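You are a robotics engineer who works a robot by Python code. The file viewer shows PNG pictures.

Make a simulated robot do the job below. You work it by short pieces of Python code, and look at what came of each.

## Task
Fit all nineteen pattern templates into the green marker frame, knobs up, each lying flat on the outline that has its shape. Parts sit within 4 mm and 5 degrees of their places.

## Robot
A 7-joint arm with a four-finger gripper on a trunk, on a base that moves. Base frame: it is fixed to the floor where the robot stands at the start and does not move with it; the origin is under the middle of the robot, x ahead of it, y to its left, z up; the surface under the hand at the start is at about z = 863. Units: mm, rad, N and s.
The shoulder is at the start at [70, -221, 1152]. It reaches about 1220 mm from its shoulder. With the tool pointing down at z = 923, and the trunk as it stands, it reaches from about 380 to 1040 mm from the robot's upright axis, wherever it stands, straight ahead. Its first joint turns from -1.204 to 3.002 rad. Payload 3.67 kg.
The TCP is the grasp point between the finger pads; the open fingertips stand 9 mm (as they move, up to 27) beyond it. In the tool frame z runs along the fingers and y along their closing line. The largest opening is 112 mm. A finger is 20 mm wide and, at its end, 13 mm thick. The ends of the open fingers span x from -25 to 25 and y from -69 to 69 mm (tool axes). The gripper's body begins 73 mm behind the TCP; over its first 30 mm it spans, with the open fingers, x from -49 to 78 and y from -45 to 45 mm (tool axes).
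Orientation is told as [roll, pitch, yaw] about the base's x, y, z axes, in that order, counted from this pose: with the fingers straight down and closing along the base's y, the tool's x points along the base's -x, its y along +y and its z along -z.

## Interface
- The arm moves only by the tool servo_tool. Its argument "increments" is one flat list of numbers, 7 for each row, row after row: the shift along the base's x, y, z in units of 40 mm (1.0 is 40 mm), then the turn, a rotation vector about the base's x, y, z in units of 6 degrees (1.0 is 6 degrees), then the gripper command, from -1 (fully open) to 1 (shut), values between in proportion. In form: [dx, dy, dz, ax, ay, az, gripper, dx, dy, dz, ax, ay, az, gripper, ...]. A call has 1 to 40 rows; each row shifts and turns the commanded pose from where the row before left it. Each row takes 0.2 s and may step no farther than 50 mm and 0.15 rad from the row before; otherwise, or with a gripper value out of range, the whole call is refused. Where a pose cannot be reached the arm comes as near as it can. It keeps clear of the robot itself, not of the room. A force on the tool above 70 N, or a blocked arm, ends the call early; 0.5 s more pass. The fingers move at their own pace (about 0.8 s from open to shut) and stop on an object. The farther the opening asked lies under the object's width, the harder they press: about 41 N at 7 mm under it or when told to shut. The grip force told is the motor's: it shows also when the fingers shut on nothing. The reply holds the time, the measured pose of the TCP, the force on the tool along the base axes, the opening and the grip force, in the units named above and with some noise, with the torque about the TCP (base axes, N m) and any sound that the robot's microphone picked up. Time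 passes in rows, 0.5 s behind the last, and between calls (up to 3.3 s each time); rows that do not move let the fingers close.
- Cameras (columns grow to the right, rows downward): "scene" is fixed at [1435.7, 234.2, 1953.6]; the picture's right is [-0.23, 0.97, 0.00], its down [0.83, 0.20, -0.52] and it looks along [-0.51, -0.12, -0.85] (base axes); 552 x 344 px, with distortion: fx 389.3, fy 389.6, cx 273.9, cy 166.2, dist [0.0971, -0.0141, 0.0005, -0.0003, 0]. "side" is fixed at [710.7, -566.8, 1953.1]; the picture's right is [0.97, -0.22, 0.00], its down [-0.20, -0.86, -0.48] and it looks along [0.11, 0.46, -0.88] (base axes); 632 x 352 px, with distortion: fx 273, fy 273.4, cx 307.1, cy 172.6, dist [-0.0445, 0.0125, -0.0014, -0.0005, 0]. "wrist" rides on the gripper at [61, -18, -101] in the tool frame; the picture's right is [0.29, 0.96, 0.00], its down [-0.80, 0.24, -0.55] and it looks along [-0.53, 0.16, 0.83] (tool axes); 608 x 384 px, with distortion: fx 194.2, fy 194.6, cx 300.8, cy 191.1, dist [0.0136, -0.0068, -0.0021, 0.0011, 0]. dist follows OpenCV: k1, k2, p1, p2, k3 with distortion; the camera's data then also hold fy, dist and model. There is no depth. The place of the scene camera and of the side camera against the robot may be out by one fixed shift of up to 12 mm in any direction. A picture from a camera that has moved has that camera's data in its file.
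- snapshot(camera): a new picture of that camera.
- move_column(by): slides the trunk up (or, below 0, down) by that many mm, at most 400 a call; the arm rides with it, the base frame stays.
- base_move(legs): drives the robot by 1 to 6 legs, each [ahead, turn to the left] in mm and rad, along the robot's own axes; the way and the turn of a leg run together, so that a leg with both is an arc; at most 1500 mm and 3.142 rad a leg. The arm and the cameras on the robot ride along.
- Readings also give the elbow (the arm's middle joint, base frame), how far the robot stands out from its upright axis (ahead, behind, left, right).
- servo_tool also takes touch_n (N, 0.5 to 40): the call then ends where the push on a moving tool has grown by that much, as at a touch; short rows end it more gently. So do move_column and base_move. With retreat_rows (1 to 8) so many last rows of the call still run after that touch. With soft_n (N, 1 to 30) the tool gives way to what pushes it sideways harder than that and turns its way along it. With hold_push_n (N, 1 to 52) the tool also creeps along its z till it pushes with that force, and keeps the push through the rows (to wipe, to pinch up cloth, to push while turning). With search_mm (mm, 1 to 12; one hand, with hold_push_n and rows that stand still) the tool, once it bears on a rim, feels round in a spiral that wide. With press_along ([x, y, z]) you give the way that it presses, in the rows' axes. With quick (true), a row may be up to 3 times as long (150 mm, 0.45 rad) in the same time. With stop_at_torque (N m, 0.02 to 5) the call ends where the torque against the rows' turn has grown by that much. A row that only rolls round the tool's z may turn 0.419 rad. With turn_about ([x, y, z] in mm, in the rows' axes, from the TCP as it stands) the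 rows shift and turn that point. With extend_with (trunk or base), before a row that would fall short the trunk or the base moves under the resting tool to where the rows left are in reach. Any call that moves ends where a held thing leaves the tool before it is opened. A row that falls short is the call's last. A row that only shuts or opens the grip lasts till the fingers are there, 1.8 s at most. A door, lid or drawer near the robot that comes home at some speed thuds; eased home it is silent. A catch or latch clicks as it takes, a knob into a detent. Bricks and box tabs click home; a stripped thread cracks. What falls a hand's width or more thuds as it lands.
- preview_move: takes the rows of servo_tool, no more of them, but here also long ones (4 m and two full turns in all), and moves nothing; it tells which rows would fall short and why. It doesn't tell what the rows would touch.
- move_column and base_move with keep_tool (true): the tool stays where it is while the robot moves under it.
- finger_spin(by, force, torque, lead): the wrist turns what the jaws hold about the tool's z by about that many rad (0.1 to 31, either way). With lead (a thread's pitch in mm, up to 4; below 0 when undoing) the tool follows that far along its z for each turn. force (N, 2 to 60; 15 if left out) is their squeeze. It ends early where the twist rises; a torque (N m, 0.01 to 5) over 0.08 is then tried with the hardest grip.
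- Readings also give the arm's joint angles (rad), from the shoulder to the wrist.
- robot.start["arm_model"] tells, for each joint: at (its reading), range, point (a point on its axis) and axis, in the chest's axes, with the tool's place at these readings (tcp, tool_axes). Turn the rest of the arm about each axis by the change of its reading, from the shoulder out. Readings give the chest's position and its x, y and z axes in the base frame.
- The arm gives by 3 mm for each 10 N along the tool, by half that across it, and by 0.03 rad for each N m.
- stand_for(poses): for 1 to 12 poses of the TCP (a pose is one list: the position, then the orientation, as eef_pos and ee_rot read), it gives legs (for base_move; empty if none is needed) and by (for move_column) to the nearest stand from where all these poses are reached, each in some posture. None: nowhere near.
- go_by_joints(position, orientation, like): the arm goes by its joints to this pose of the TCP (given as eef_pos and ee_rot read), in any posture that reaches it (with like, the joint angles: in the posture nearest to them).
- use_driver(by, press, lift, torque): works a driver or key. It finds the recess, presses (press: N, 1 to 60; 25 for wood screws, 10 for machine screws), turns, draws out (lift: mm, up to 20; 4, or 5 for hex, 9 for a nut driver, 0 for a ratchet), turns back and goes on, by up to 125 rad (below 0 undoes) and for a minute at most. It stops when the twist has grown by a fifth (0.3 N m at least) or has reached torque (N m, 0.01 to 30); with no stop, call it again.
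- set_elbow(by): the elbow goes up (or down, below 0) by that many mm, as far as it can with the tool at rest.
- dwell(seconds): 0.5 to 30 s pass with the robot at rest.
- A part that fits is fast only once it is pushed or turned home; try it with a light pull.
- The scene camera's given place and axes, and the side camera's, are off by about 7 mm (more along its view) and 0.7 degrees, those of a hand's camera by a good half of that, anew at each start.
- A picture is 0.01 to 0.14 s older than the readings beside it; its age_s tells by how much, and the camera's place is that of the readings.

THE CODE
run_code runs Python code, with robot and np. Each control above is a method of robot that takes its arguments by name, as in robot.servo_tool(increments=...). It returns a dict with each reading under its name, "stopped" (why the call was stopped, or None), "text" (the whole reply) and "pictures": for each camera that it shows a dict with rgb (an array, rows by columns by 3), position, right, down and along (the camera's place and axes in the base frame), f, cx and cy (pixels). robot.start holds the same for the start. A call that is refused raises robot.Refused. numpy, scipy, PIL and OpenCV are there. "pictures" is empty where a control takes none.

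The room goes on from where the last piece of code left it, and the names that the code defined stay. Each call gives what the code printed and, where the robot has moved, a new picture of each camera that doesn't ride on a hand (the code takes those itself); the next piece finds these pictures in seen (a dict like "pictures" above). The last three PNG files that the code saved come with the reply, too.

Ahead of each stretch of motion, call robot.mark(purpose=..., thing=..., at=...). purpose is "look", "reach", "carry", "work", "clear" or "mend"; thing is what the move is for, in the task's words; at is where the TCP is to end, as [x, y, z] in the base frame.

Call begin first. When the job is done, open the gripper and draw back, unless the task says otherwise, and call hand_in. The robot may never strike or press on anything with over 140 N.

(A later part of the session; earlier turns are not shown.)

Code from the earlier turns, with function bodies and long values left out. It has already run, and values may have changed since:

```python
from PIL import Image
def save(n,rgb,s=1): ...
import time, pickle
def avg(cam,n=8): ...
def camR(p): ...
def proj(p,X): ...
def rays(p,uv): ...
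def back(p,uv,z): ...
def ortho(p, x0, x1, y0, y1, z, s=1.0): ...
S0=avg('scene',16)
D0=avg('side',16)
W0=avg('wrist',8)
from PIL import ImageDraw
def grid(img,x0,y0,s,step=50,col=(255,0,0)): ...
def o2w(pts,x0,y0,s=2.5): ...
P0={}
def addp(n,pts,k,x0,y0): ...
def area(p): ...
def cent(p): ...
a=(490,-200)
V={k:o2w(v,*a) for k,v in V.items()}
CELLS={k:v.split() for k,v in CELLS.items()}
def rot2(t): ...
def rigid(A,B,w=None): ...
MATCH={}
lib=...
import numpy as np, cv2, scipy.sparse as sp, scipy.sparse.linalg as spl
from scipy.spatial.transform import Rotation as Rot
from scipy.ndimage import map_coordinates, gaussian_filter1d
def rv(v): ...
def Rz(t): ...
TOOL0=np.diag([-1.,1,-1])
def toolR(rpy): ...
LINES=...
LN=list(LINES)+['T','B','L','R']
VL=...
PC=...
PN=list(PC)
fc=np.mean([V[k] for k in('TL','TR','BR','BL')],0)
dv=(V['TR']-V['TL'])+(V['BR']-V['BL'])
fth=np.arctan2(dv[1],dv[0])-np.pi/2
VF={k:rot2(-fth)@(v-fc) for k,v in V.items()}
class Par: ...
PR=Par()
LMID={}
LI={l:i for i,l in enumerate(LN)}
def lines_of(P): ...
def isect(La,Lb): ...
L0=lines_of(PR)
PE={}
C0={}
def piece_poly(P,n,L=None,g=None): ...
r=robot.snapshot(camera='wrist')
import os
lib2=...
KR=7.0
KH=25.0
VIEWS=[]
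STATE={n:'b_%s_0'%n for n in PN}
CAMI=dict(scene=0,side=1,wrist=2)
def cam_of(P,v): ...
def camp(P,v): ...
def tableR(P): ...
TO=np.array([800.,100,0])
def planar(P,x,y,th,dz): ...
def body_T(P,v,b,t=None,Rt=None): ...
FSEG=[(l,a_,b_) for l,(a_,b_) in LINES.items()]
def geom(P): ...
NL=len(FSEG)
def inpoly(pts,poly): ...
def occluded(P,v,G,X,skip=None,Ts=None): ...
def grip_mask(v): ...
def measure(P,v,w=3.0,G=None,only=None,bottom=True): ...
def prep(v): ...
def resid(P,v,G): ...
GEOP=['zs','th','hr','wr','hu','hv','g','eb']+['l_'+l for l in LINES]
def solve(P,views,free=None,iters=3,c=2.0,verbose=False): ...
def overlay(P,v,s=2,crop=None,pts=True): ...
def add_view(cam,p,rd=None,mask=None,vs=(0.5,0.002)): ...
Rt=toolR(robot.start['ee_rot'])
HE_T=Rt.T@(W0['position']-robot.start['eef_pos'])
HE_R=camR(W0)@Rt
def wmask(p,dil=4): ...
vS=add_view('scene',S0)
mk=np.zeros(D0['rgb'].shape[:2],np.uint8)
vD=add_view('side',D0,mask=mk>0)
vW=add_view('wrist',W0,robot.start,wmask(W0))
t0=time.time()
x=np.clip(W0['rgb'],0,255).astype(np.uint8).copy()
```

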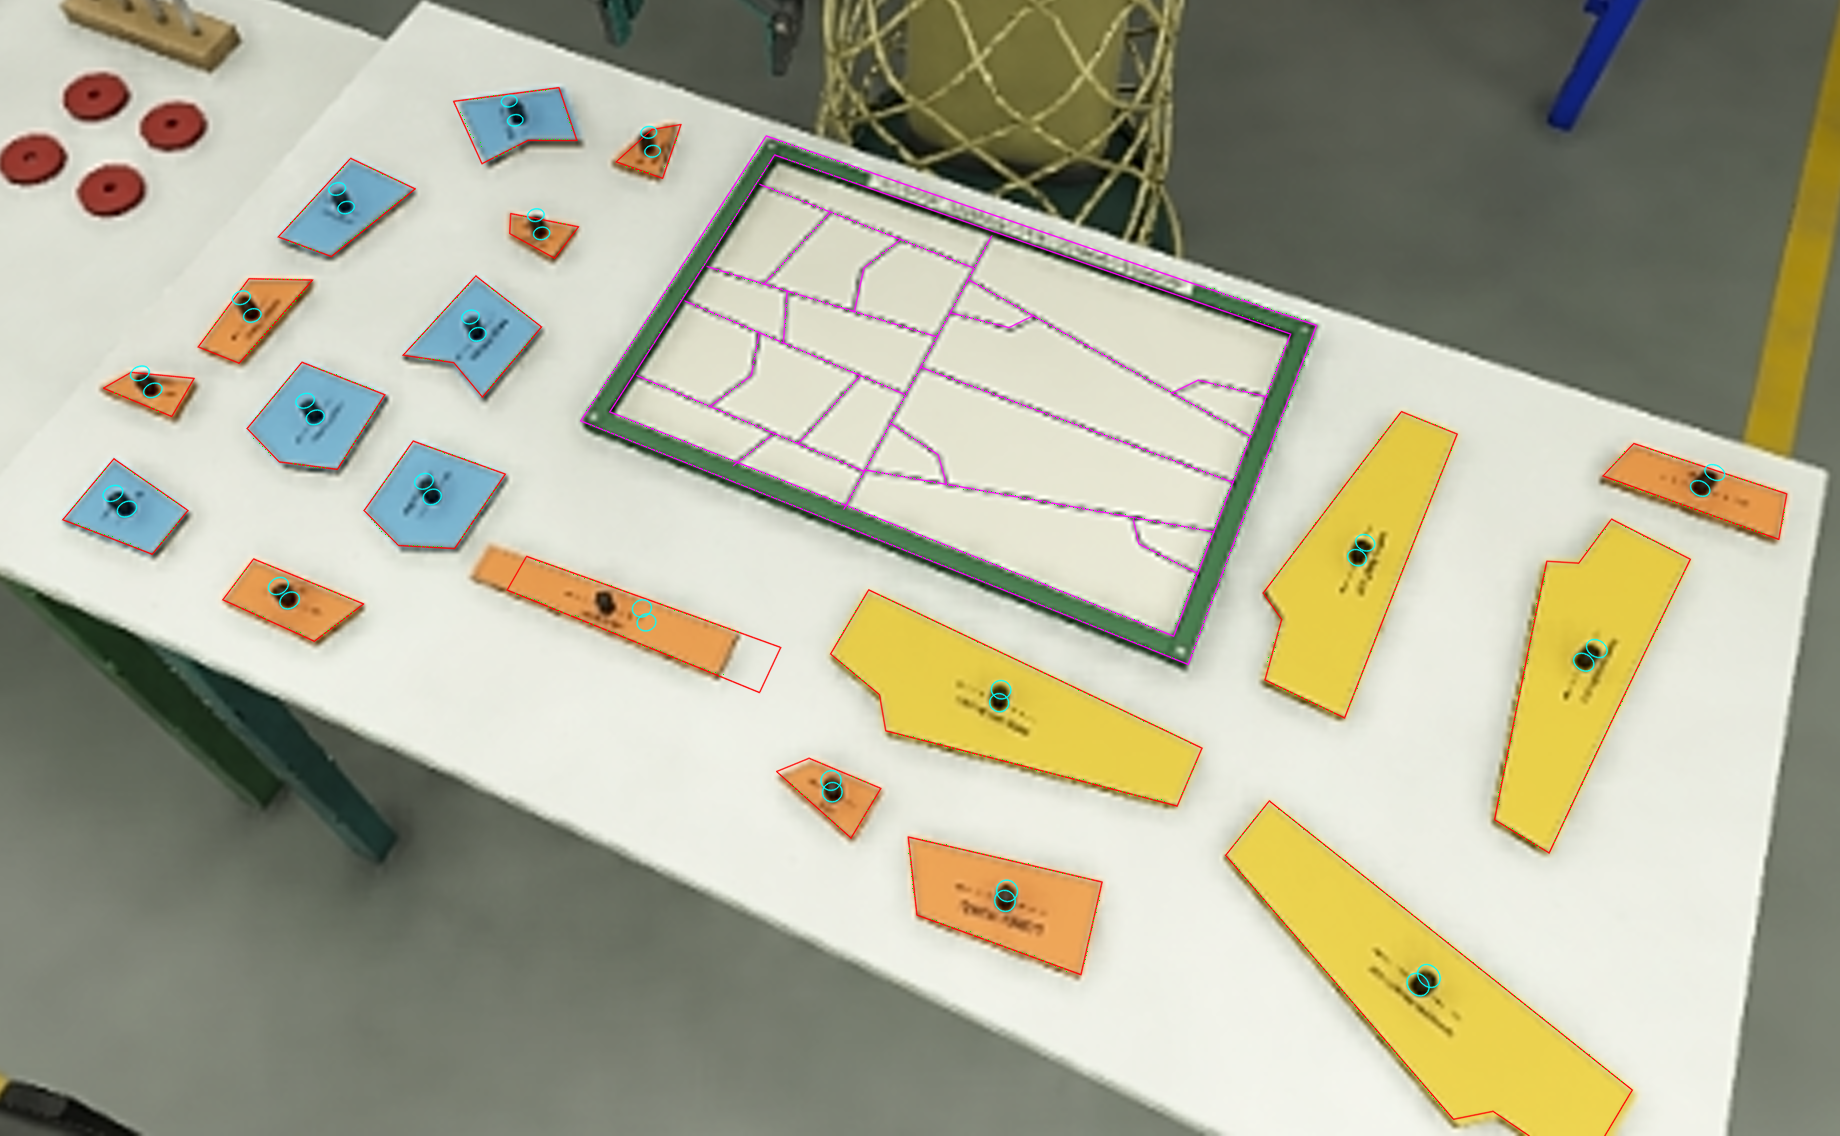

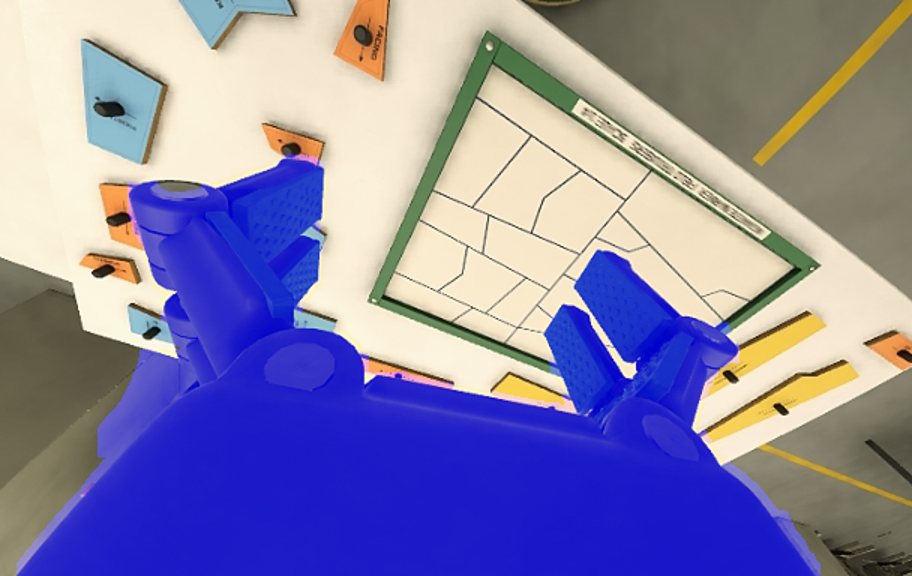

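```python
lib2=lib2.replace("if arc[-1]<8: continue","if arc[-1]<6: continue").replace("aa=np.arange(3,arc[-1]-3,1.0 if v['cam']!='wrist' else 1.5)","aa=np.arange(1.6,arc[-1]-1.6,0.7) if v['cam']!='wrist' else np.arange(2.5,arc[-1]-2.5,1.0)").replace("if asd<1.5: continue","if asd<1.0: continue")
lib2=lib2.replace("KR=7.0; KH=25.0\nVIEWS=[]\nSTATE={n:'b_%s_0'%n for n in PN}\n","")
exec(lib2); KH=21.
PR['b_Ol_0']=PR.mu[PR.ix['b_Ol_0']]
for w in(2.5,1.5):
    print(measure(PR,vS,w,bottom=False), solve(PR,[vS],free=lambda n:n not in('c_scene','z0','zs','th','tilt','bias'),iters=2))
from scipy.optimize import least_squares
def o1w(pts): pts=np.array(pts,float); return np.c_[300+pts[:,1],-700+pts[:,0],np.full(len(pts),863.)]
def init_cam(v,P_,name,sc_pts,own_pts,zs):
    X=back(S0,proj(S0,o1w(sc_pts)),np.array(zs,float)); uv=proj(v['p'],o1w(own_pts))
    ii=PR.ix[name]
    def f(x):
        PR.x[ii]=x; return np.r_[(proj(camp(PR,v),X)-uv).ravel()/0.7,x/np.array([10,10,10,.012,.012,.012])]
    s=least_squares(f,np.zeros(6)); print(name,np.round(s.x,3),np.round(f(s.x)[:-6],1))
init_cam(vD,D0,'c_side',[(598,217),(1033,629),(535,537),(183,661),(1110,730),(388,197),(1349,859),(1222,388)],[(596,215),(1027,615),(537,526),(183,647),(1100,714),(384,186),(1337,845),(1215,377)],[873,873,873,869,869,869,869,869])
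init_cam(vW,W0,'he',[(598,217),(1094,313),(535,537),(234,325),(1222,388),(1395,461),(792,637)],[(584,219),(1091,314),(524,541),(224,324),(1212,386),(1391,460),(778,634)],[873,873,873,869,869,869,869])
for w in(3,2):
    for v,nm in((vD,'c_side'),(vW,'he')):
        print(measure(PR,v,w,bottom=False), solve(PR,[v],free=lambda n:n==nm,iters=2))
for w in(2,1.5):
    for v in VIEWS: measure(PR,v,w,bottom=v['cam']=='wrist')
    print(solve(PR,VIEWS,iters=3))
def show(ks):
    for k in ks: print(k,np.round(PR[k],4 if k in('he','c_scene','c_side','fp','tilt') or k[:2] in('v_','h_') else 2),'+-',np.round(PR.sd.get(k,0),4 if k in('he','c_scene','c_side','fp','tilt') or k[:2] in('v_','h_') else 2))
np.set_printoptions(suppress=True,linewidth=160)
show(['z0']+GEOP[:8]+['fp','he','c_scene','c_side','bias','tilt'])
save('o1.png',overlay(PR,vW,3,(30,0,608,300)));save('o2.png',overlay(PR,vD,5,(200,50,410,330)))
```

```text
220 0.3348029095140185
224 0.3031158522597065
c_side [ 7.559e+00  3.510e+00  8.009e+00  1.000e-03 -6.000e-03 -1.000e-03] [-1.8 -0.1  0.8 -0.3  0.7  0.6  0.5 -0.   0.3 -0.2  0.5 -0.9 -0.6  0.3
 -0.1  0.4]
he [-4.4050e+00  1.8726e+01 -5.1190e+00  7.0000e-03 -4.0000e-03  3.0000e-03] [ 1.   0.3 -1.2 -0.1 -0.6 -0.9 -0.4  0.4  0.9  0.2  0.2 -0.2  0.1  0.1]
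188 1.67748406187233
120 3.041277908652966
196 1.7658494238015103
118 2.9367603842471244
0.4079414319595193
0.40036264733408367
z0 862.25 +- [1.43]
zs 4.6 +- [0.2]
th 7.24 +- [0.2]
hr 13.01 +- [0.27]
wr 16.46 +- [0.26]
hu 150.7 +- [0.72]
hv 241.45 +- [1.15]
g 0.46 +- [0.12]
eb -0.1 +- [0.22]
fp [723.4642 102.6391  -0.1869] +- [3.3094 3.3291 0.0046]
he [-2.4147  5.7839 -5.9656  0.006   0.0041  0.0002] +- [3.2093 3.194  1.9723 0.002  0.0021 0.0047]
c_scene [ -2.0153   1.0951 -11.4527  -0.0094   0.0083   0.0067] +- [4.9089 4.9153 5.0285 0.0009 0.001  0.0046]
c_side [ 3.6214 -7.6474  5.869   0.0008 -0.0043  0.0008] +- [4.0697 3.8515 5.0931 0.0011 0.0017 0.0046]
bias [ 0.   -0.   -0.07  0.    0.14 -0.5   0.    0.33 -0.21] +- [0.3  0.04 0.05 0.3  0.03 0.08 0.3  0.08 0.07]
tilt [ 0.0001 -0.0001] +- [0.0005 0.0005]
at 0 s; pictures: o1.png, o2.png
```

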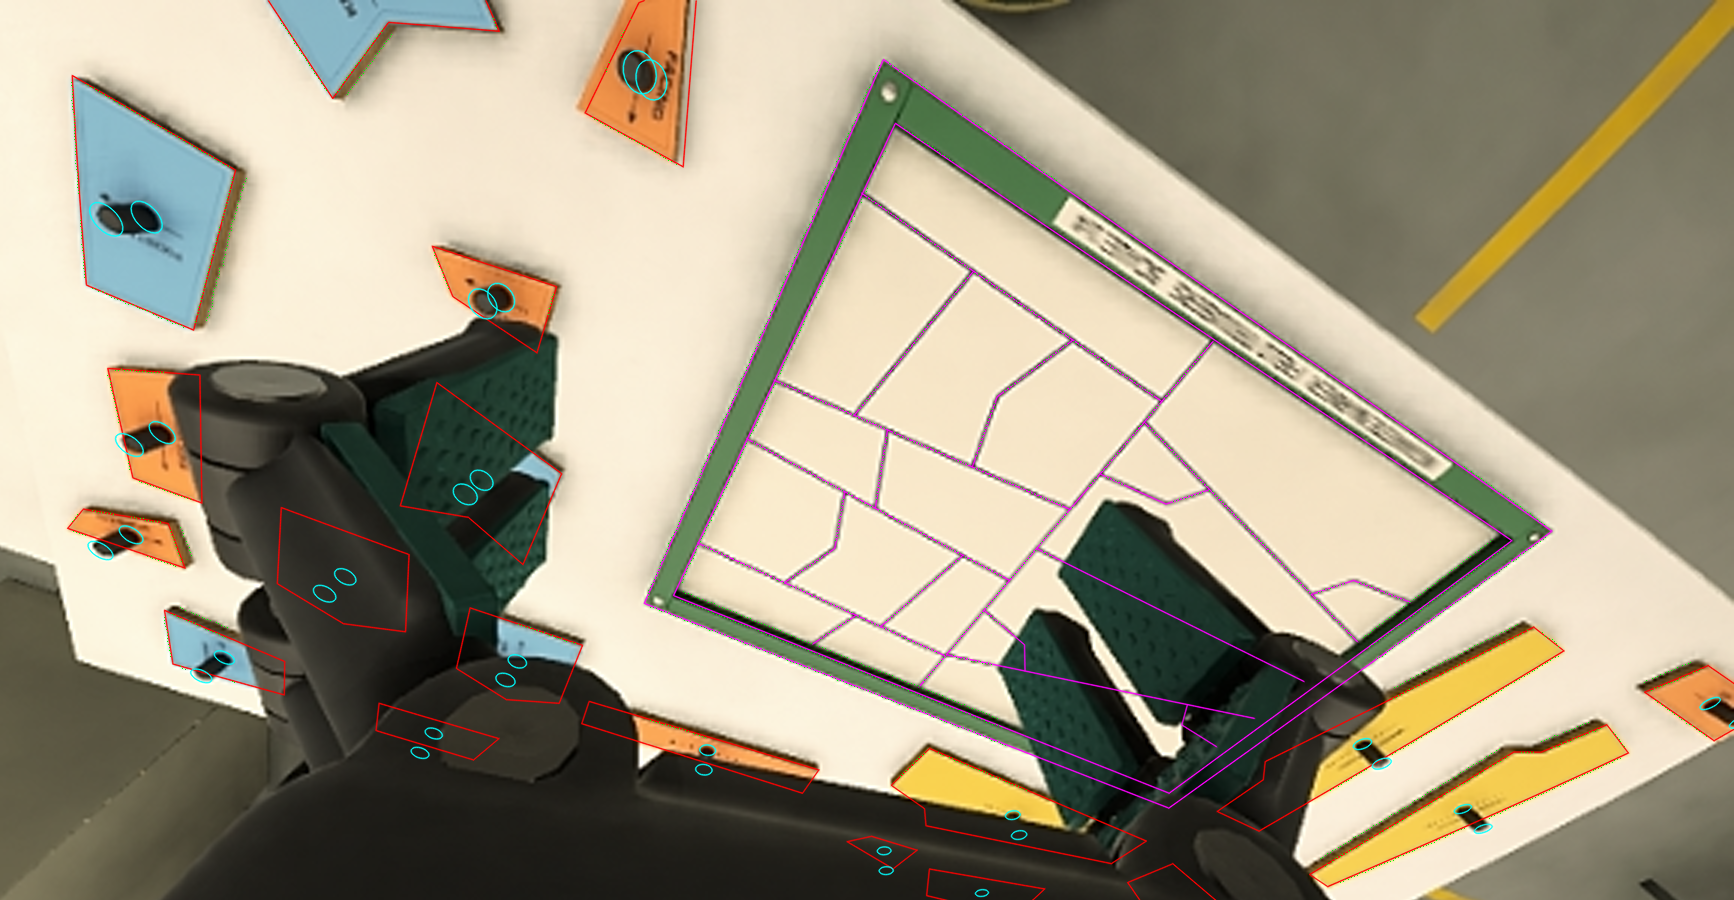

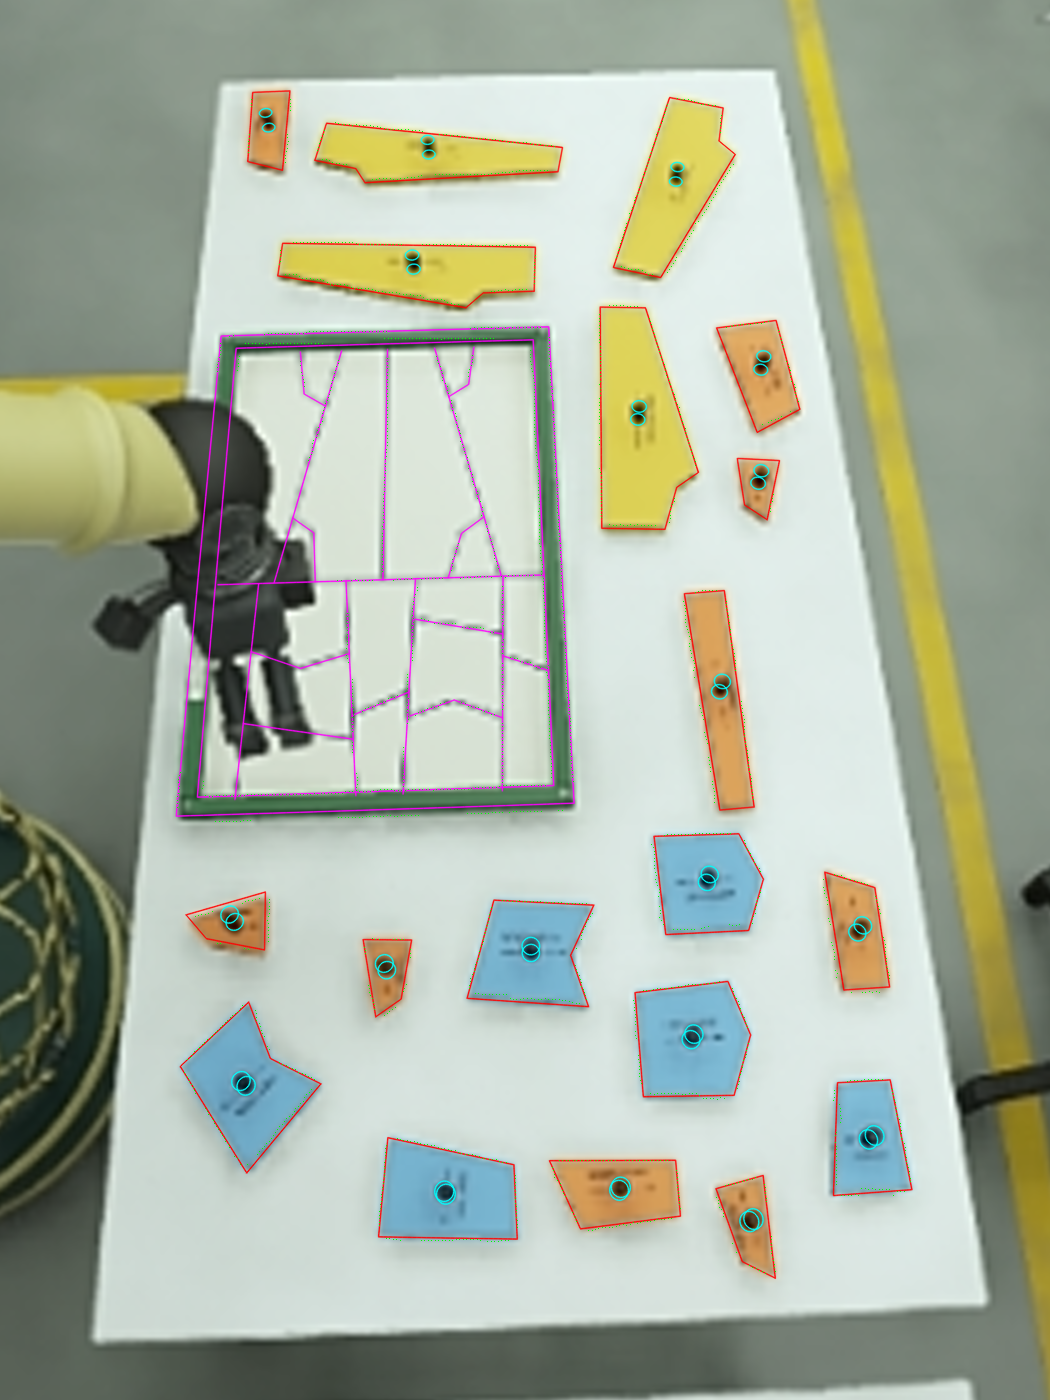

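```python
PR.add('zs',4.6,3); PR.add('z0',PR['z0'],4,mu=861.); PR.add('th',7.2,3); PR.add('hr',13,4)
def refit(n,views,ws=(4,3,2)):
    b=views[0]['state'][n]
    for w in ws:
        vv=[dict(v) for v in views]
        for v in vv: measure(PR,v,w if v['cam']=='wrist' else min(w,2.5),only=[n],bottom=False)
        solve(PR,vv,free=lambda k:k==b,iters=2)
PR['b_Os1_0']=PR['b_Os1_0']+np.array([0,-2.5,0])
refit('Os1',VIEWS)
for w in(2.5,2,1.5):
    for v in VIEWS: measure(PR,v,w,bottom=v['cam']=='wrist')
    print(solve(PR,VIEWS,iters=2))
show(['z0']+GEOP[:8]+['fp','he','c_scene','c_side','bias','tilt'])
def report(v,thr=2.5):
    G=geom(PR); r=resid(PR,v,G); 
    print(v['id'],v['cam'],len(r),'med',np.round(np.median(abs(r)),2),[(o[0],o[1],o[8],round(float(x*o[4]),2)) for o,x in zip(v['obs'],r) if abs(x)>thr])
for v in VIEWS: report(v)
save('o1.png',overlay(PR,vW,4,(30,0,330,260)))
for n in PN: print(n,np.round(PR['b_%s_0'%n],3),np.round(cent(piece_poly(PR,n)),2))
```

```text
0.38567491951368915
0.3756234755306886
0.3974958972036211
z0 858.0 +- [3.03]
zs 5.25 +- [0.22]
th 7.44 +- [0.2]
hr 13.49 +- [0.28]
wr 16.51 +- [0.26]
hu 151.22 +- [0.79]
hv 242.18 +- [1.25]
g 0.46 +- [0.12]
eb -0.17 +- [0.22]
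fp [723.2142 103.3056  -0.1868] +- [3.31   3.3631 0.0046]
he [-1.7794  5.8621 -3.4853  0.0063  0.0044  0.0002] +- [3.2261 3.1943 2.738  0.002  0.0021 0.0047]
c_scene [  0.9641   2.5919 -11.1567  -0.0095   0.0087   0.0068] +- [5.1107 4.9752 5.0406 0.0009 0.001  0.0046]
c_side [ 3.609  -9.091   6.8956  0.0002 -0.0042  0.001 ] +- [4.0539 3.9558 5.1142 0.0011 0.0016 0.0046]
bias [ 0.    0.08 -0.16  0.    0.15 -0.5   0.    0.34 -0.18] +- [0.3  0.04 0.05 0.3  0.03 0.08 0.3  0.09 0.07]
tilt [ 0.0001 -0.0001] +- [0.0005 0.0005]
0 scene 230 med 0.34 [('Os1', 0, 'top', 1.04), ('Bc2', 0, 'top', -0.8)]
1 side 196 med 0.63 [('F', 27, 'rin', 0.79), ('F', 28, 'rout', 1.86), ('F', 28, 'rout', 1.89), ('Bc1', 0, 'top', -0.94), ('Bc1', 0, 'top', -0.87), ('Bc2', 3, 'top', -1.22), ('Bc2', 3, 'top', -0.9), ('Bv2', 0, 'top', -0.99), ('Bv2', 0, 'top', -1.35), ('Om3', 3, 'top', -0.89)]
2 wrist 146 med 0.35 []
Bc1 [ 537.661 -349.449   -0.957] [1.22 0.9 ]
Os1 [ 548.258 -225.1      1.424] [1.65 2.7 ]
Bq1 [ 672.936 -460.442   -0.237] [1.8  0.27]
Os2 [ 659.234 -285.551   -0.234] [1.56 0.83]
Bc2 [ 778.335 -300.007    1.329] [2.52 2.46]
Om1 [ 802.994 -489.212    1.394] [2.17 1.77]
Bv1 [ 885.056 -393.671    1.394] [1.45 1.21]
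Bv2 [ 930.033 -269.241   -1.719] [2.53 1.95]
Os3 [ 891.902 -528.46    -3.114] [1.49 1.37]
Bq2 [ 993.52  -492.348   -1.703] [2.14 2.63]
Om2 [1041.229 -337.803    2.978] [0.95 2.79]
Ol [ 990.348 -107.251   -0.131] [0.72 0.41]
Y1 [994.481 196.295  -0.24 ] [2.07 1.45]
Os4 [1089.203   98.974   -0.282] [ 1.7  -0.05]
Om3 [1133.12   228.721   -0.059] [1.67 1.58]
Y2 [815.886 437.983   1.327] [1.76 0.86]
Y3 [864.104 603.427   1.204] [0.13 1.51]
Om4 [694.622 689.405   2.973] [1.46 2.52]
Y4 [1121.41   504.796   -0.494] [ 1.47 -1.  ]
at 0 s; pictures: o1.png
```

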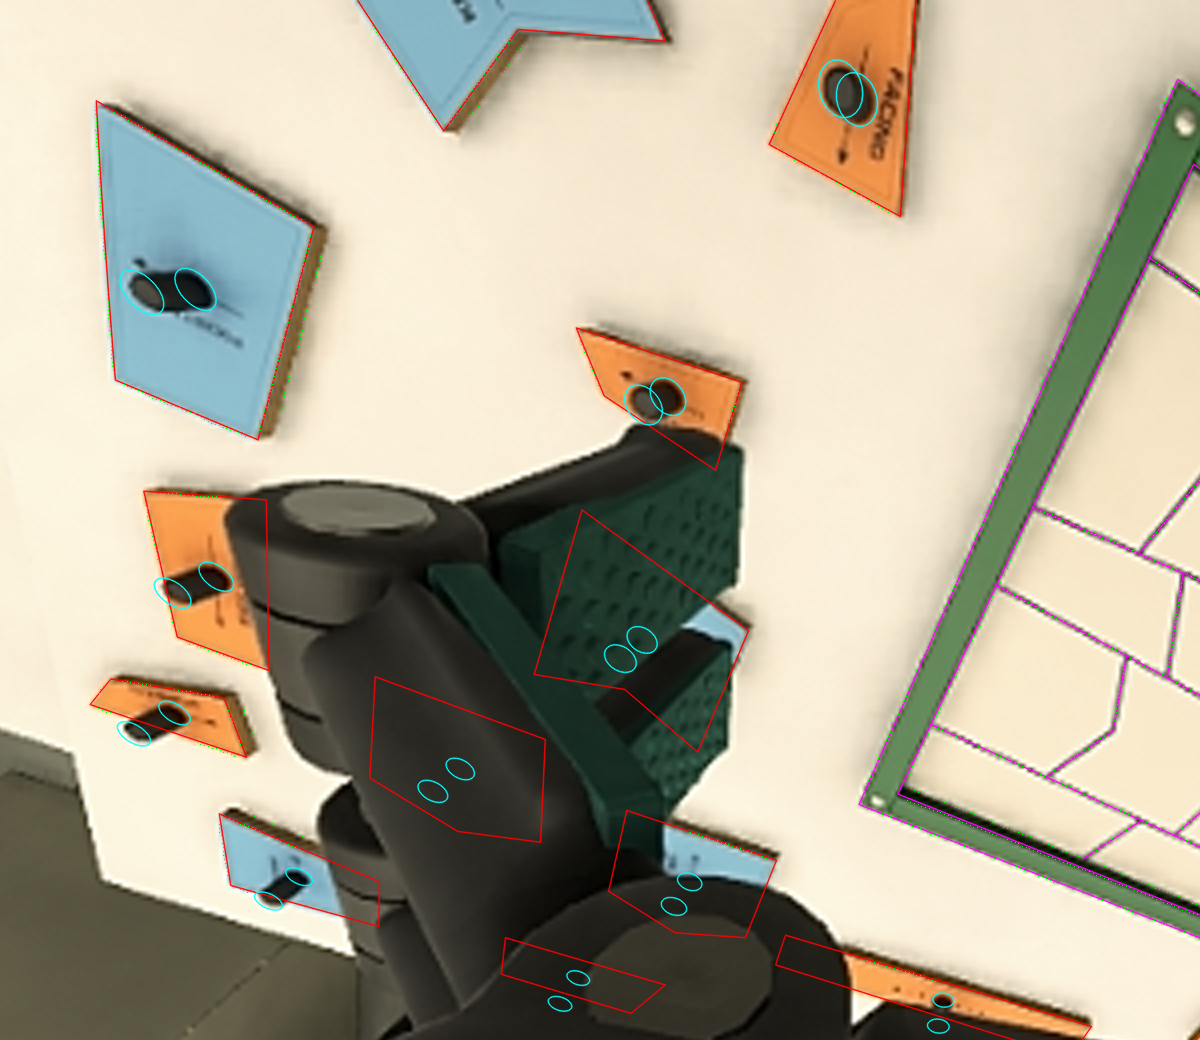

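```python
def zoom(p,x0,y0,x1,y1,s,gamma=1.0):
    im=255*(np.clip(p['rgb'][y0:y1,x0:x1],0,255)/255.)**gamma
    im=cv2.resize(im.astype(np.uint8),None,fx=s,fy=s,interpolation=cv2.INTER_CUBIC)
    I=Image.fromarray(im); d=ImageDraw.Draw(I)
    for x in range((x0+9)//10*10,x1,10):
        c=(x-x0+.5)*s-.5; d.line([(c,0),(c,8)],fill=(255,0,0)); d.text((c-8,10),str(x),fill=(255,0,0))
    for y in range((y0+9)//10*10,y1,10):
        c=(y-y0+.5)*s-.5; d.line([(0,c),(8,c)],fill=(255,0,0)); d.text((10,c-5),str(y),fill=(255,0,0))
    return np.array(I)
def tool_proj(X,v=None):
    v=v or vW; C,R,t,Rt=cam_of(PR,v); return proj(camp(PR,v),t+np.asarray(X,float)@Rt.T)
for nm,box in(('o1.png',(140,90,240,220)),('o2.png',(350,150,470,290))):
    im=zoom(W0,*box,9,0.55)
    for y in(-56,56):
        for x in(25,5,-5,-25):
            u=(tool_proj([x,y,9])-box[:2]+.5)*9-.5; cv2.circle(im,(int(u[0]),int(u[1])),4,(255,0,0),1)
    save(nm,im)
print(np.round(tool_proj([[x,y,9] for y in(-56,56) for x in(25,5,-5,-25)]),1))
save('o3.png',zoom(S0,185,0,265,90,10,0.7))
```

```text
[[207.4 110.6]
 [206.4 144.4]
 [205.9 159. ]
 [205.1 184.9]
 [387.8 164.2]
 [372.6 189.4]
 [365.9 200.5]
 [354.  220.4]]
at 0 s; pictures: o1.png, o2.png, o3.png
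```

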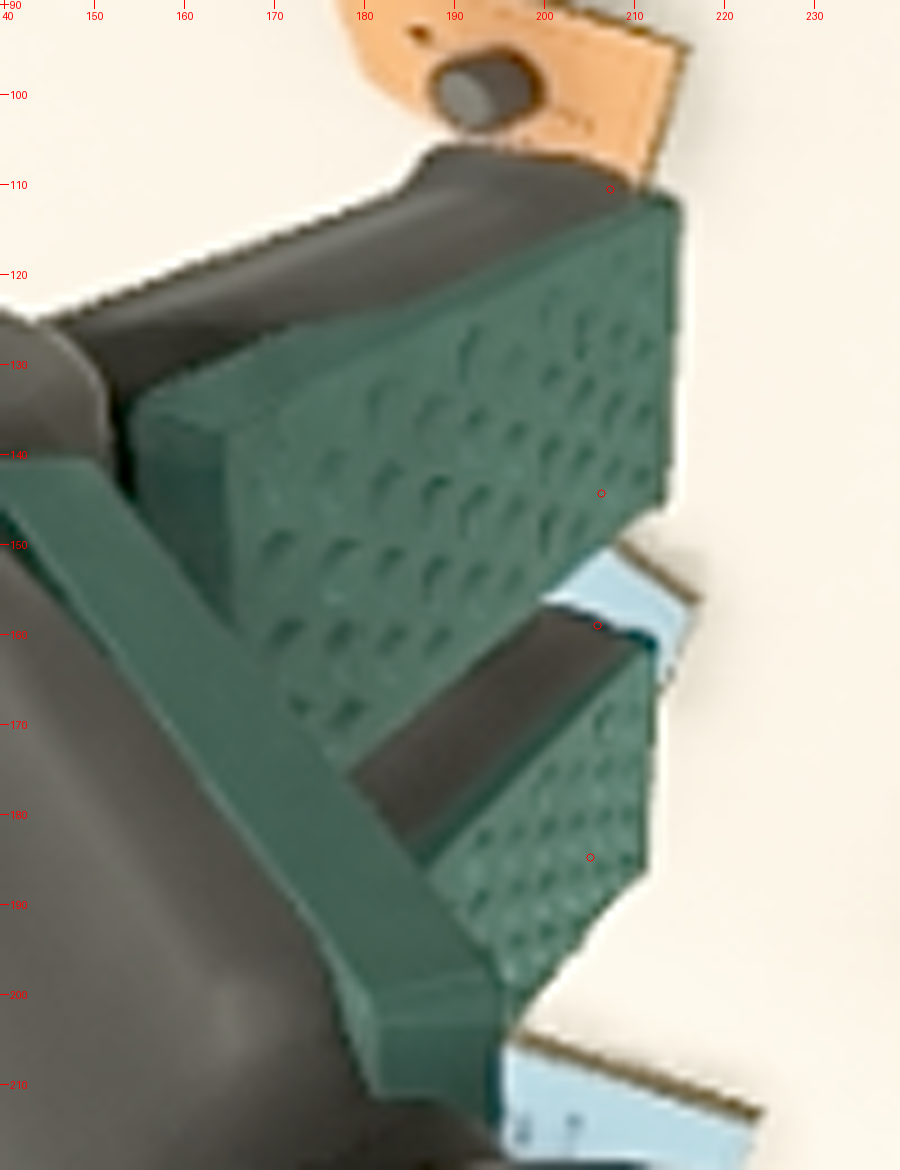

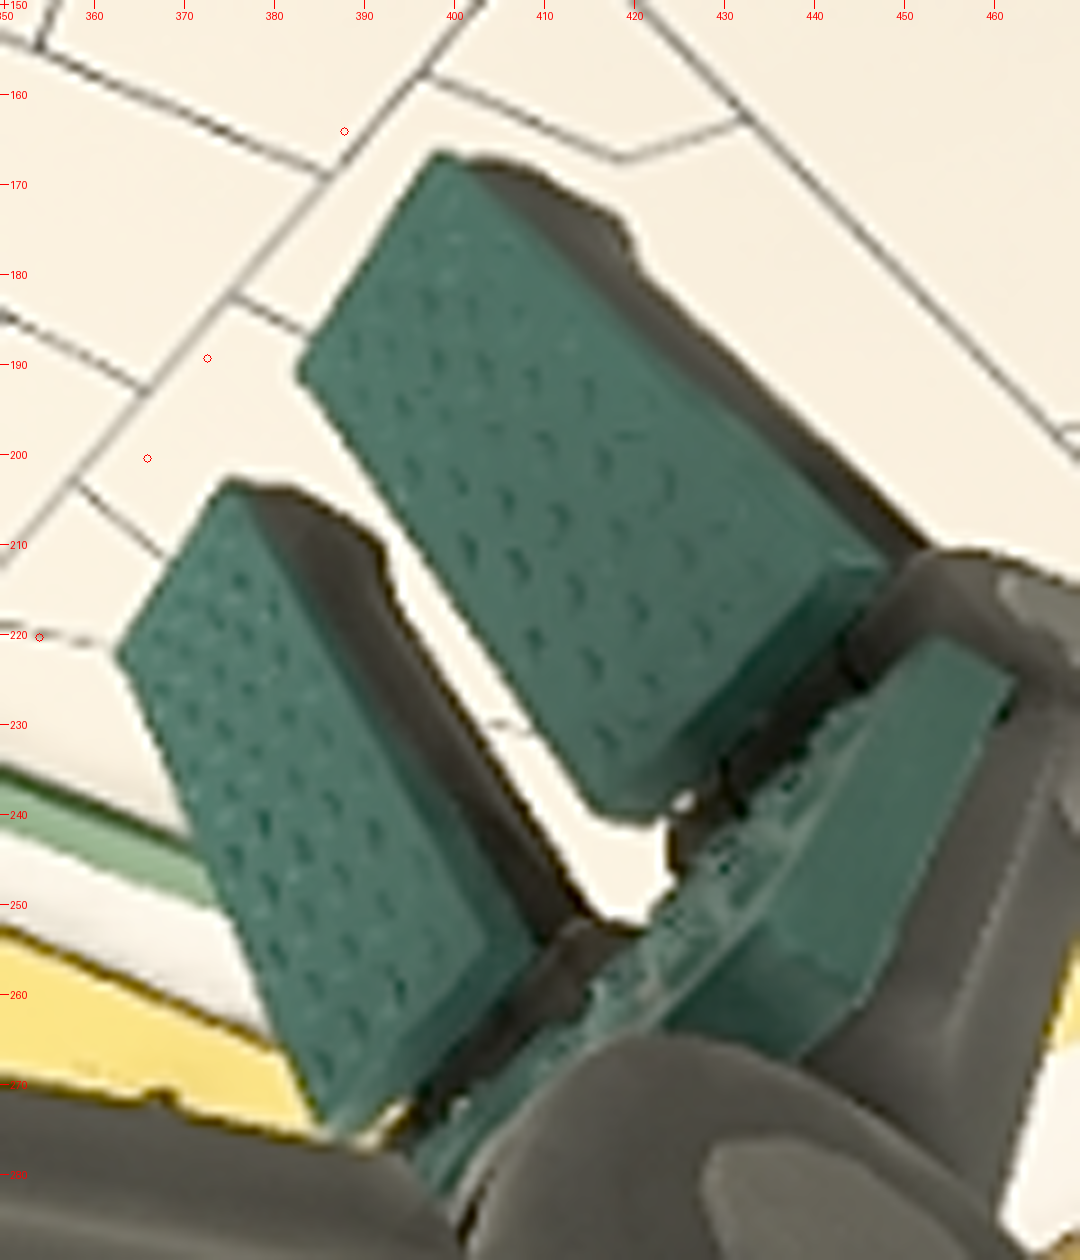

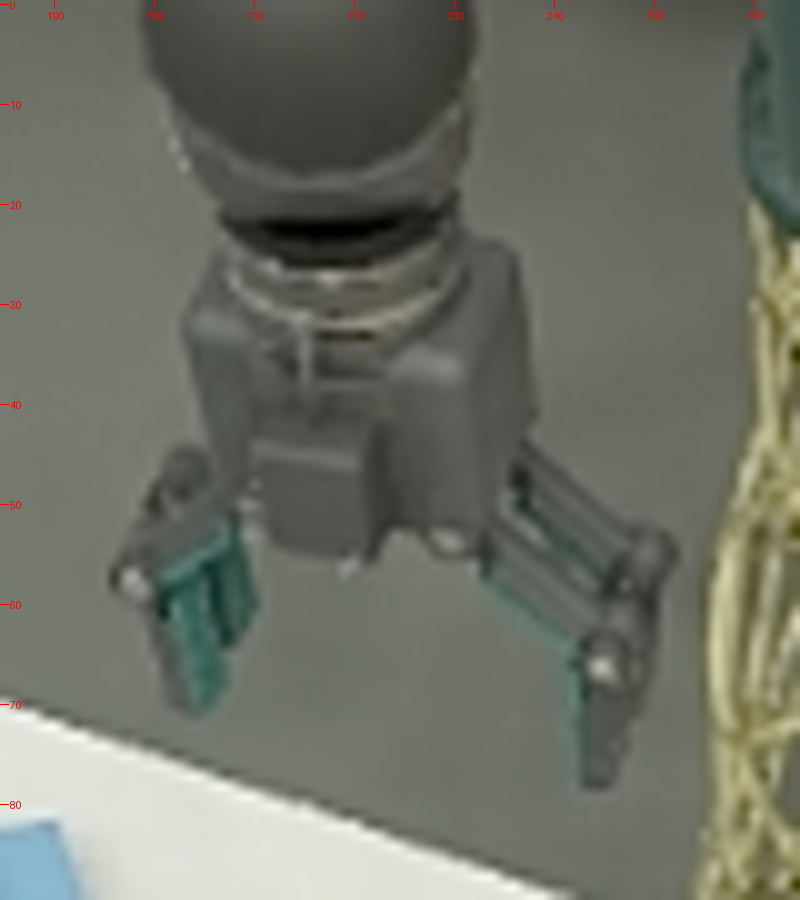

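```python
padX=np.array([[x,y,9] for y in(-56,56) for x in(25,5,-5,-25)],float)
padU=np.array([(215.2,111.8),(213.5,145.8),(212.5,160.8),(211.5,186.5),(398.5,166.0),(382.3,191.0),(375.0,202.6),(362.2,222.5)])
he0=PR['he'].copy()
def f(x):
    PR['he']=x; return np.r_[(tool_proj(padX)-padU).ravel()/0.5,(x[3:]-he0[3:])/np.array([.002,.002,.005])]
s=least_squares(f,he0); print(np.round(s.x,4),np.round(f(s.x),1), HE_T+s.x[:3])
hepad=s.x.copy(); PR['he']=he0
PR.mu[PR.ix['he'][:3]]=hepad[:3]; PR.sig[PR.ix['he'][:3]]=1.0
PR.add('z0',PR['z0'],4,mu=859.)
print(solve(PR,VIEWS,iters=4))
show(['z0']+GEOP[:8]+['fp','he','c_scene','c_side','bias','tilt'])
def knob_w(n):
    R,T=body_T(PR,None,STATE[n]); return T+R@np.r_[cent(piece_poly(PR,n)),0]
def targ_w(n):
    f=PR['fp']; return f[:2]+rot2(f[2])@(C0[n]+cent(piece_poly(PR,n)))
def wrap(a): return (a+np.pi)%(2*np.pi)-np.pi
for n in PN:
    k=knob_w(n); t=targ_w(n)
    nb=sorted([(round(float(np.linalg.norm(targ_w(m)-t))),m) for m in PN if m!=n])[:2]
    print(n,PC[n],np.round(k,1),np.round(t,1),'turn',round(np.degrees(wrap(PR['fp'][2]-PR[STATE[n]][2]))),'d_sh',round(np.hypot(k[0]-70,k[1]+221)),round(np.hypot(t[0]-70,t[1]+221)),nb)
```

```text
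[-3.5246  0.7785 -0.5676  0.0063  0.0041  0.0018] [ 0.  -0.8  0.   0.1  0.6 -0.1 -0.1  0.9 -0.1 -0.6 -0.3  0.5 -0.1 -0.1 -0.1  0.4  0.  -0.2  0.3] [  59.47698576  -17.82304959 -102.08611391]
0.39885782567719297
z0 855.54 +- [2.01]
zs 5.25 +- [0.22]
th 7.43 +- [0.2]
hr 13.48 +- [0.28]
wr 16.5 +- [0.26]
hu 151.16 +- [0.76]
hv 242.09 +- [1.2]
g 0.46 +- [0.12]
eb -0.17 +- [0.22]
fp [724.5726  98.9314  -0.1853] +- [1.6997 1.7447 0.0045]
he [-3.5712  1.3059 -0.8545  0.0063  0.0044 -0.0012] +- [0.9836 0.9827 0.9662 0.002  0.0021 0.0046]
c_scene [  1.8199  -0.7099 -14.0499  -0.0096   0.0087   0.0083] +- [4.6897 4.4704 3.9095 0.0009 0.001  0.0045]
c_side [  5.8493 -13.1341   4.0458   0.0002  -0.0043   0.0025] +- [2.9277 2.6849 3.9765 0.0011 0.0016 0.0045]
bias [ 0.    0.08 -0.16  0.    0.15 -0.49  0.    0.34 -0.18] +- [0.3  0.04 0.05 0.3  0.03 0.08 0.3  0.09 0.07]
tilt [ 0.0001 -0.0001] +- [0.0005 0.0005]
Bc1 A2 [ 541.2 -354.4  862.9] [629.6 -32.2] turn 44 d_sh 490 591 [(65, 'Bq1'), (66, 'Ol')]
Os1 G3 [ 547.7 -227.6  862.9] [810.   77.9] turn -92 d_sh 478 798 [(53, 'Bq2'), (84, 'Om2')]
Bq1 A1 [ 677.  -464.8  862.9] [614.7 -95.6] turn 3 d_sh 654 559 [(65, 'Bc1'), (76, 'Om1')]
Os2 G4 [ 662.9 -289.4  862.9] [834.6 299.3] turn 3 d_sh 597 925 [(110, 'Y3'), (123, 'Y1')]
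Bc2 B2 [ 778.5 -301.1  862.9] [768.9 -34.1] turn -87 d_sh 713 723 [(67, 'Bq2'), (75, 'Om3')]
Om1 M1 [ 803.8 -490.8  862.9] [691.  -95.8] turn -91 d_sh 782 633 [(63, 'Bv2'), (76, 'Bq1')]
Bv1 A3 [ 886.2 -396.   862.9] [641.1  41.9] turn -91 d_sh 835 629 [(70, 'Os3'), (74, 'Om3')]
Bv2 B1 [ 933.4 -275.9  863. ] [ 751.9 -112.5] turn 88 d_sh 865 691 [(63, 'Om1'), (67, 'Om4')]
Os3 G2 [ 892.7 -533.7  862.9] [647.3 111.8] turn 168 d_sh 880 666 [(70, 'Bv1'), (110, 'Y2')]
Bq2 B3 [ 998.  -498.5  862.9] [787.   30.1] turn 87 d_sh 969 760 [(53, 'Os1'), (61, 'Om2')]
Om2 E2 [1041.7 -344.1  863. ] [840.5  -0.3] turn 179 d_sh 980 801 [(61, 'Bq2'), (79, 'Bc2')]
Ol W [ 992.7 -110.8  863. ] [568.4  -6.1] turn -3 d_sh 929 543 [(66, 'Bc1'), (87, 'Bv1')]
Y1 L3 [997.9 193.2 863. ] [780.8 188.1] turn 3 d_sh 1016 820 [(71, 'Y2'), (82, 'Y3')]
Os4 G1 [1092.    94.6  863. ] [698.3 321.5] turn 5 d_sh 1070 830 [(113, 'Y4'), (120, 'Y2')]
Om3 M2 [1135.9  226.4  863. ] [707.8   9.7] turn -7 d_sh 1156 678 [(74, 'Bv1'), (75, 'Bc2')]
Y2 L2 [816.3 435.5 863. ] [710.9 202. ] turn -87 d_sh 994 768 [(71, 'Y1'), (83, 'Y4')]
Y3 L4 [863.3 599.7 863. ] [862.2 192.3] turn -80 d_sh 1141 894 [(82, 'Y1'), (110, 'Os2')]
Om4 E1 [693.3 682.5 863. ] [ 818.4 -104.2] turn 179 d_sh 1098 757 [(67, 'Bv2'), (86, 'Bc2')]
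Y4 L1 [1122.8  499.3  863. ] [632.6 230.1] turn 18 d_sh 1276 721 [(83, 'Y2'), (113, 'Os4')]
at 0 s; pictures: none, as the robot has not moved
```

```python
lib3=r'''
def gcmd(op): return float(np.clip(1-op/56.,-1,1))
LOG=[]
def rows_of(poses,grips):
    rows=[]; p=CMD.copy()
    for q,g in zip(poses,grips):
        d=np.array(q)-p; rows+= [d[0]/40,d[1]/40,d[2]/40,0,0,np.degrees(d[3])/6,g]; p=np.array(q,float)
    return [float(x) for x in rows]
def send(poses,grips,quiet=False,**kw):
    global CMD,LAST,GRIP
    r=robot.servo_tool(increments=rows_of(poses,grips),**kw); LAST=r; GRIP=grips[-1]
    CMD=np.array(poses[-1],float)
    LOG.append(dict(cmd=CMD.copy(),pos=r['eef_pos'],rot=r['ee_rot'],t=r['time'],q=r['joint angles'],f=r['contact_force'],stopped=r['stopped'],op=r['opening']))
    if not quiet or r['stopped']: print('t',r['time'],'cmd',np.round(CMD[:3],1),round(CMD[3],4),'pos',r['eef_pos'],r['ee_rot'],'F',r['contact_force'],'op',r['opening'],r['finger_force'],'STOP:'+str(r['stopped']) if r['stopped'] else '')
    return r
def arc_path(p0,p1,ztop=None,rad=30,zs0=0,zs1=0,vmax=44,wmax=0.135,acc=0.33):
    "up, across, down with rounded corners; turning in the part across"
    p0=np.array(p0,float); p1=np.array(p1,float); ztop=max(p0[2],p1[2]) if ztop is None else ztop
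    D=np.linalg.norm(p1[:2]-p0[:2]); h0=ztop-p0[2]; h1=ztop-p1[2]
    a=np.linspace(0,np.pi/2,40); pts=[]
    v0=max(h0-zs0,0); v1=max(h1-zs1,0); r0=min(max(2.5*v0,1e-6),D*0.45); r1=min(max(2.5*v1,1e-6),D*0.45)
    if h0<1e-6: r0=0; r1=D if v1>60 else r1
    pts+=[(0,z) for z in np.linspace(p0[2],ztop-v0,10)]
    pts+=list(zip(r0*(1-np.cos(a)),ztop-v0+v0*np.sin(a)))
    pts+=[(s,ztop) for s in np.linspace(r0,D-r1,40)]
    pts+=list(zip(D-r1+r1*np.sin(a),ztop-v1+v1*np.cos(a)))
    pts+=[(D,z) for z in np.linspace(ztop-v1,p1[2],10)]
    pts=np.array(pts); s=pts[:,0]/max(D,1e-9)
    P=np.c_[p0[:2]+s[:,None]*(p1[:2]-p0[:2]),pts[:,1],p0[3]+s*(p1[3]-p0[3])]
    return retime(P,vmax,wmax,acc)
def retime(P,vmax=44,wmax=0.135,acc=0.33):
    d=np.diff(P,axis=0); c=np.maximum(np.linalg.norm(d[:,:3],axis=1)/vmax,abs(d[:,3])/wmax)+1e-9; S=np.r_[0,np.cumsum(c)]; L=S[-1]
    ta=min(1/acc,np.sqrt(L/acc)); vm=acc*ta; T=L/vm+ta; N=max(int(np.ceil(T)),1); t=np.arange(1,N+1)*T/N
    s=np.where(t<ta,.5*acc*t*t,np.where(t<T-ta,.5*acc*ta*ta+vm*(t-ta),L-.5*acc*(T-t)**2))
    return np.stack([np.interp(s,S,P[:,i]) for i in range(4)],1)
def line(p1,n,p0=None):
    p0=CMD if p0 is None else np.array(p0,float); t=np.arange(1,n+1)/n; s=t*t*(3-2*t) if n>2 else t
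    return p0+s[:,None]*(np.array(p1,float)-p0)
def wview(n=4,**kw):
    p=avg('wrist',n); v=add_view('wrist',p,LAST,wmask(p),**kw); v['cmd']=CMD.copy(); v['op']=LAST['opening']; return v
GX=15.
def tcp_for(xy,yaw,z): return np.array([xy[0]+GX*np.cos(yaw),xy[1]+GX*np.sin(yaw),z,yaw])
'''
exec(lib3)
CMD=np.array([625.,-121.7,1109.8,0.]); GRIP=-1.; LAST=robot.start
OPEN=28.
goal=tcp_for(knob_w('Bc1'),np.radians(-35),940)
path=arc_path(CMD,goal,zs1=10)
print(np.round(path,2))
g=list(np.interp(np.arange(len(path)),[0,len(path)-3],[-0.8,gcmd(OPEN)]))
pv=robot.preview_move(increments=rows_of(path,g)); print(pv['text'])
robot.mark(purpose='reach',thing='blue notched pattern template (knob)',at=[float(goal[0]),float(goal[1]),896.])
r=send(path,g); print(r['text'])
v=wview(); print(v['t'],Rot.from_matrix(v['Rt']@TOOL0).as_euler('xyz'))
save('o1.png',overlay(PR,v,2))
```

```text
[[ 623.05 -128.28 1109.71   -0.02]
 [ 617.21 -147.99 1108.82   -0.07]
 [ 607.53 -180.66 1104.94   -0.15]
 [ 595.7  -220.59 1095.73   -0.25]
 [ 584.26 -259.17 1081.32   -0.35]
 [ 573.58 -295.22 1061.03   -0.44]
 [ 564.19 -326.92 1034.02   -0.52]
 [ 557.05 -351.    999.71   -0.58]
 [ 553.93 -361.53  967.36   -0.61]
 [ 553.5  -363.    946.86   -0.61]
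 [ 553.5  -363.    940.     -0.61]]
every row is in reach
t 2.6 cmd [ 553.5 -363.   940. ] -0.6109 pos [550.2, -363.9, 939.8] [0.003, 0.0, -0.61] F [0.3, 0.5, 0.1] op 27.6 0.1 
time: 2.6
eef_pos: [550.2, -363.9, 939.8]
ee_rot: [0.003, 0.0, -0.61]
contact_force: [0.3, 0.5, 0.1]
ft_torque: [-0.06, 0.03, -0.01]
opening: 27.6
finger_force: 0.1
joint angles: [2.674, 0.211, -0.213, 2.241, -0.215, -0.405, 0.52]
elbow: [330.7, -335.4, 1590.9]
joints allow a turn about the tool's z of: [2.618, -4.363]
trunk travel left (down, up): [-600.0, 240.0]
robot x, y, heading: [-2.0, -1.1, -0.002]
stands out: [609.0, 280.0, 300.0, 419.0]
chest position: [-0.4, 0.8, 1152.8]
chest axes: [[1.0, -0.0001, -0.0002], [0.0001, 1.0, 0.0001], [0.0002, -0.0001, 1.0]]
[ 554.88101562 -364.41215262  940.90696761] [ 0.00080985 -0.00016455 -0.60879946]
at 3 s; pictures: scene, side, o1.png
```

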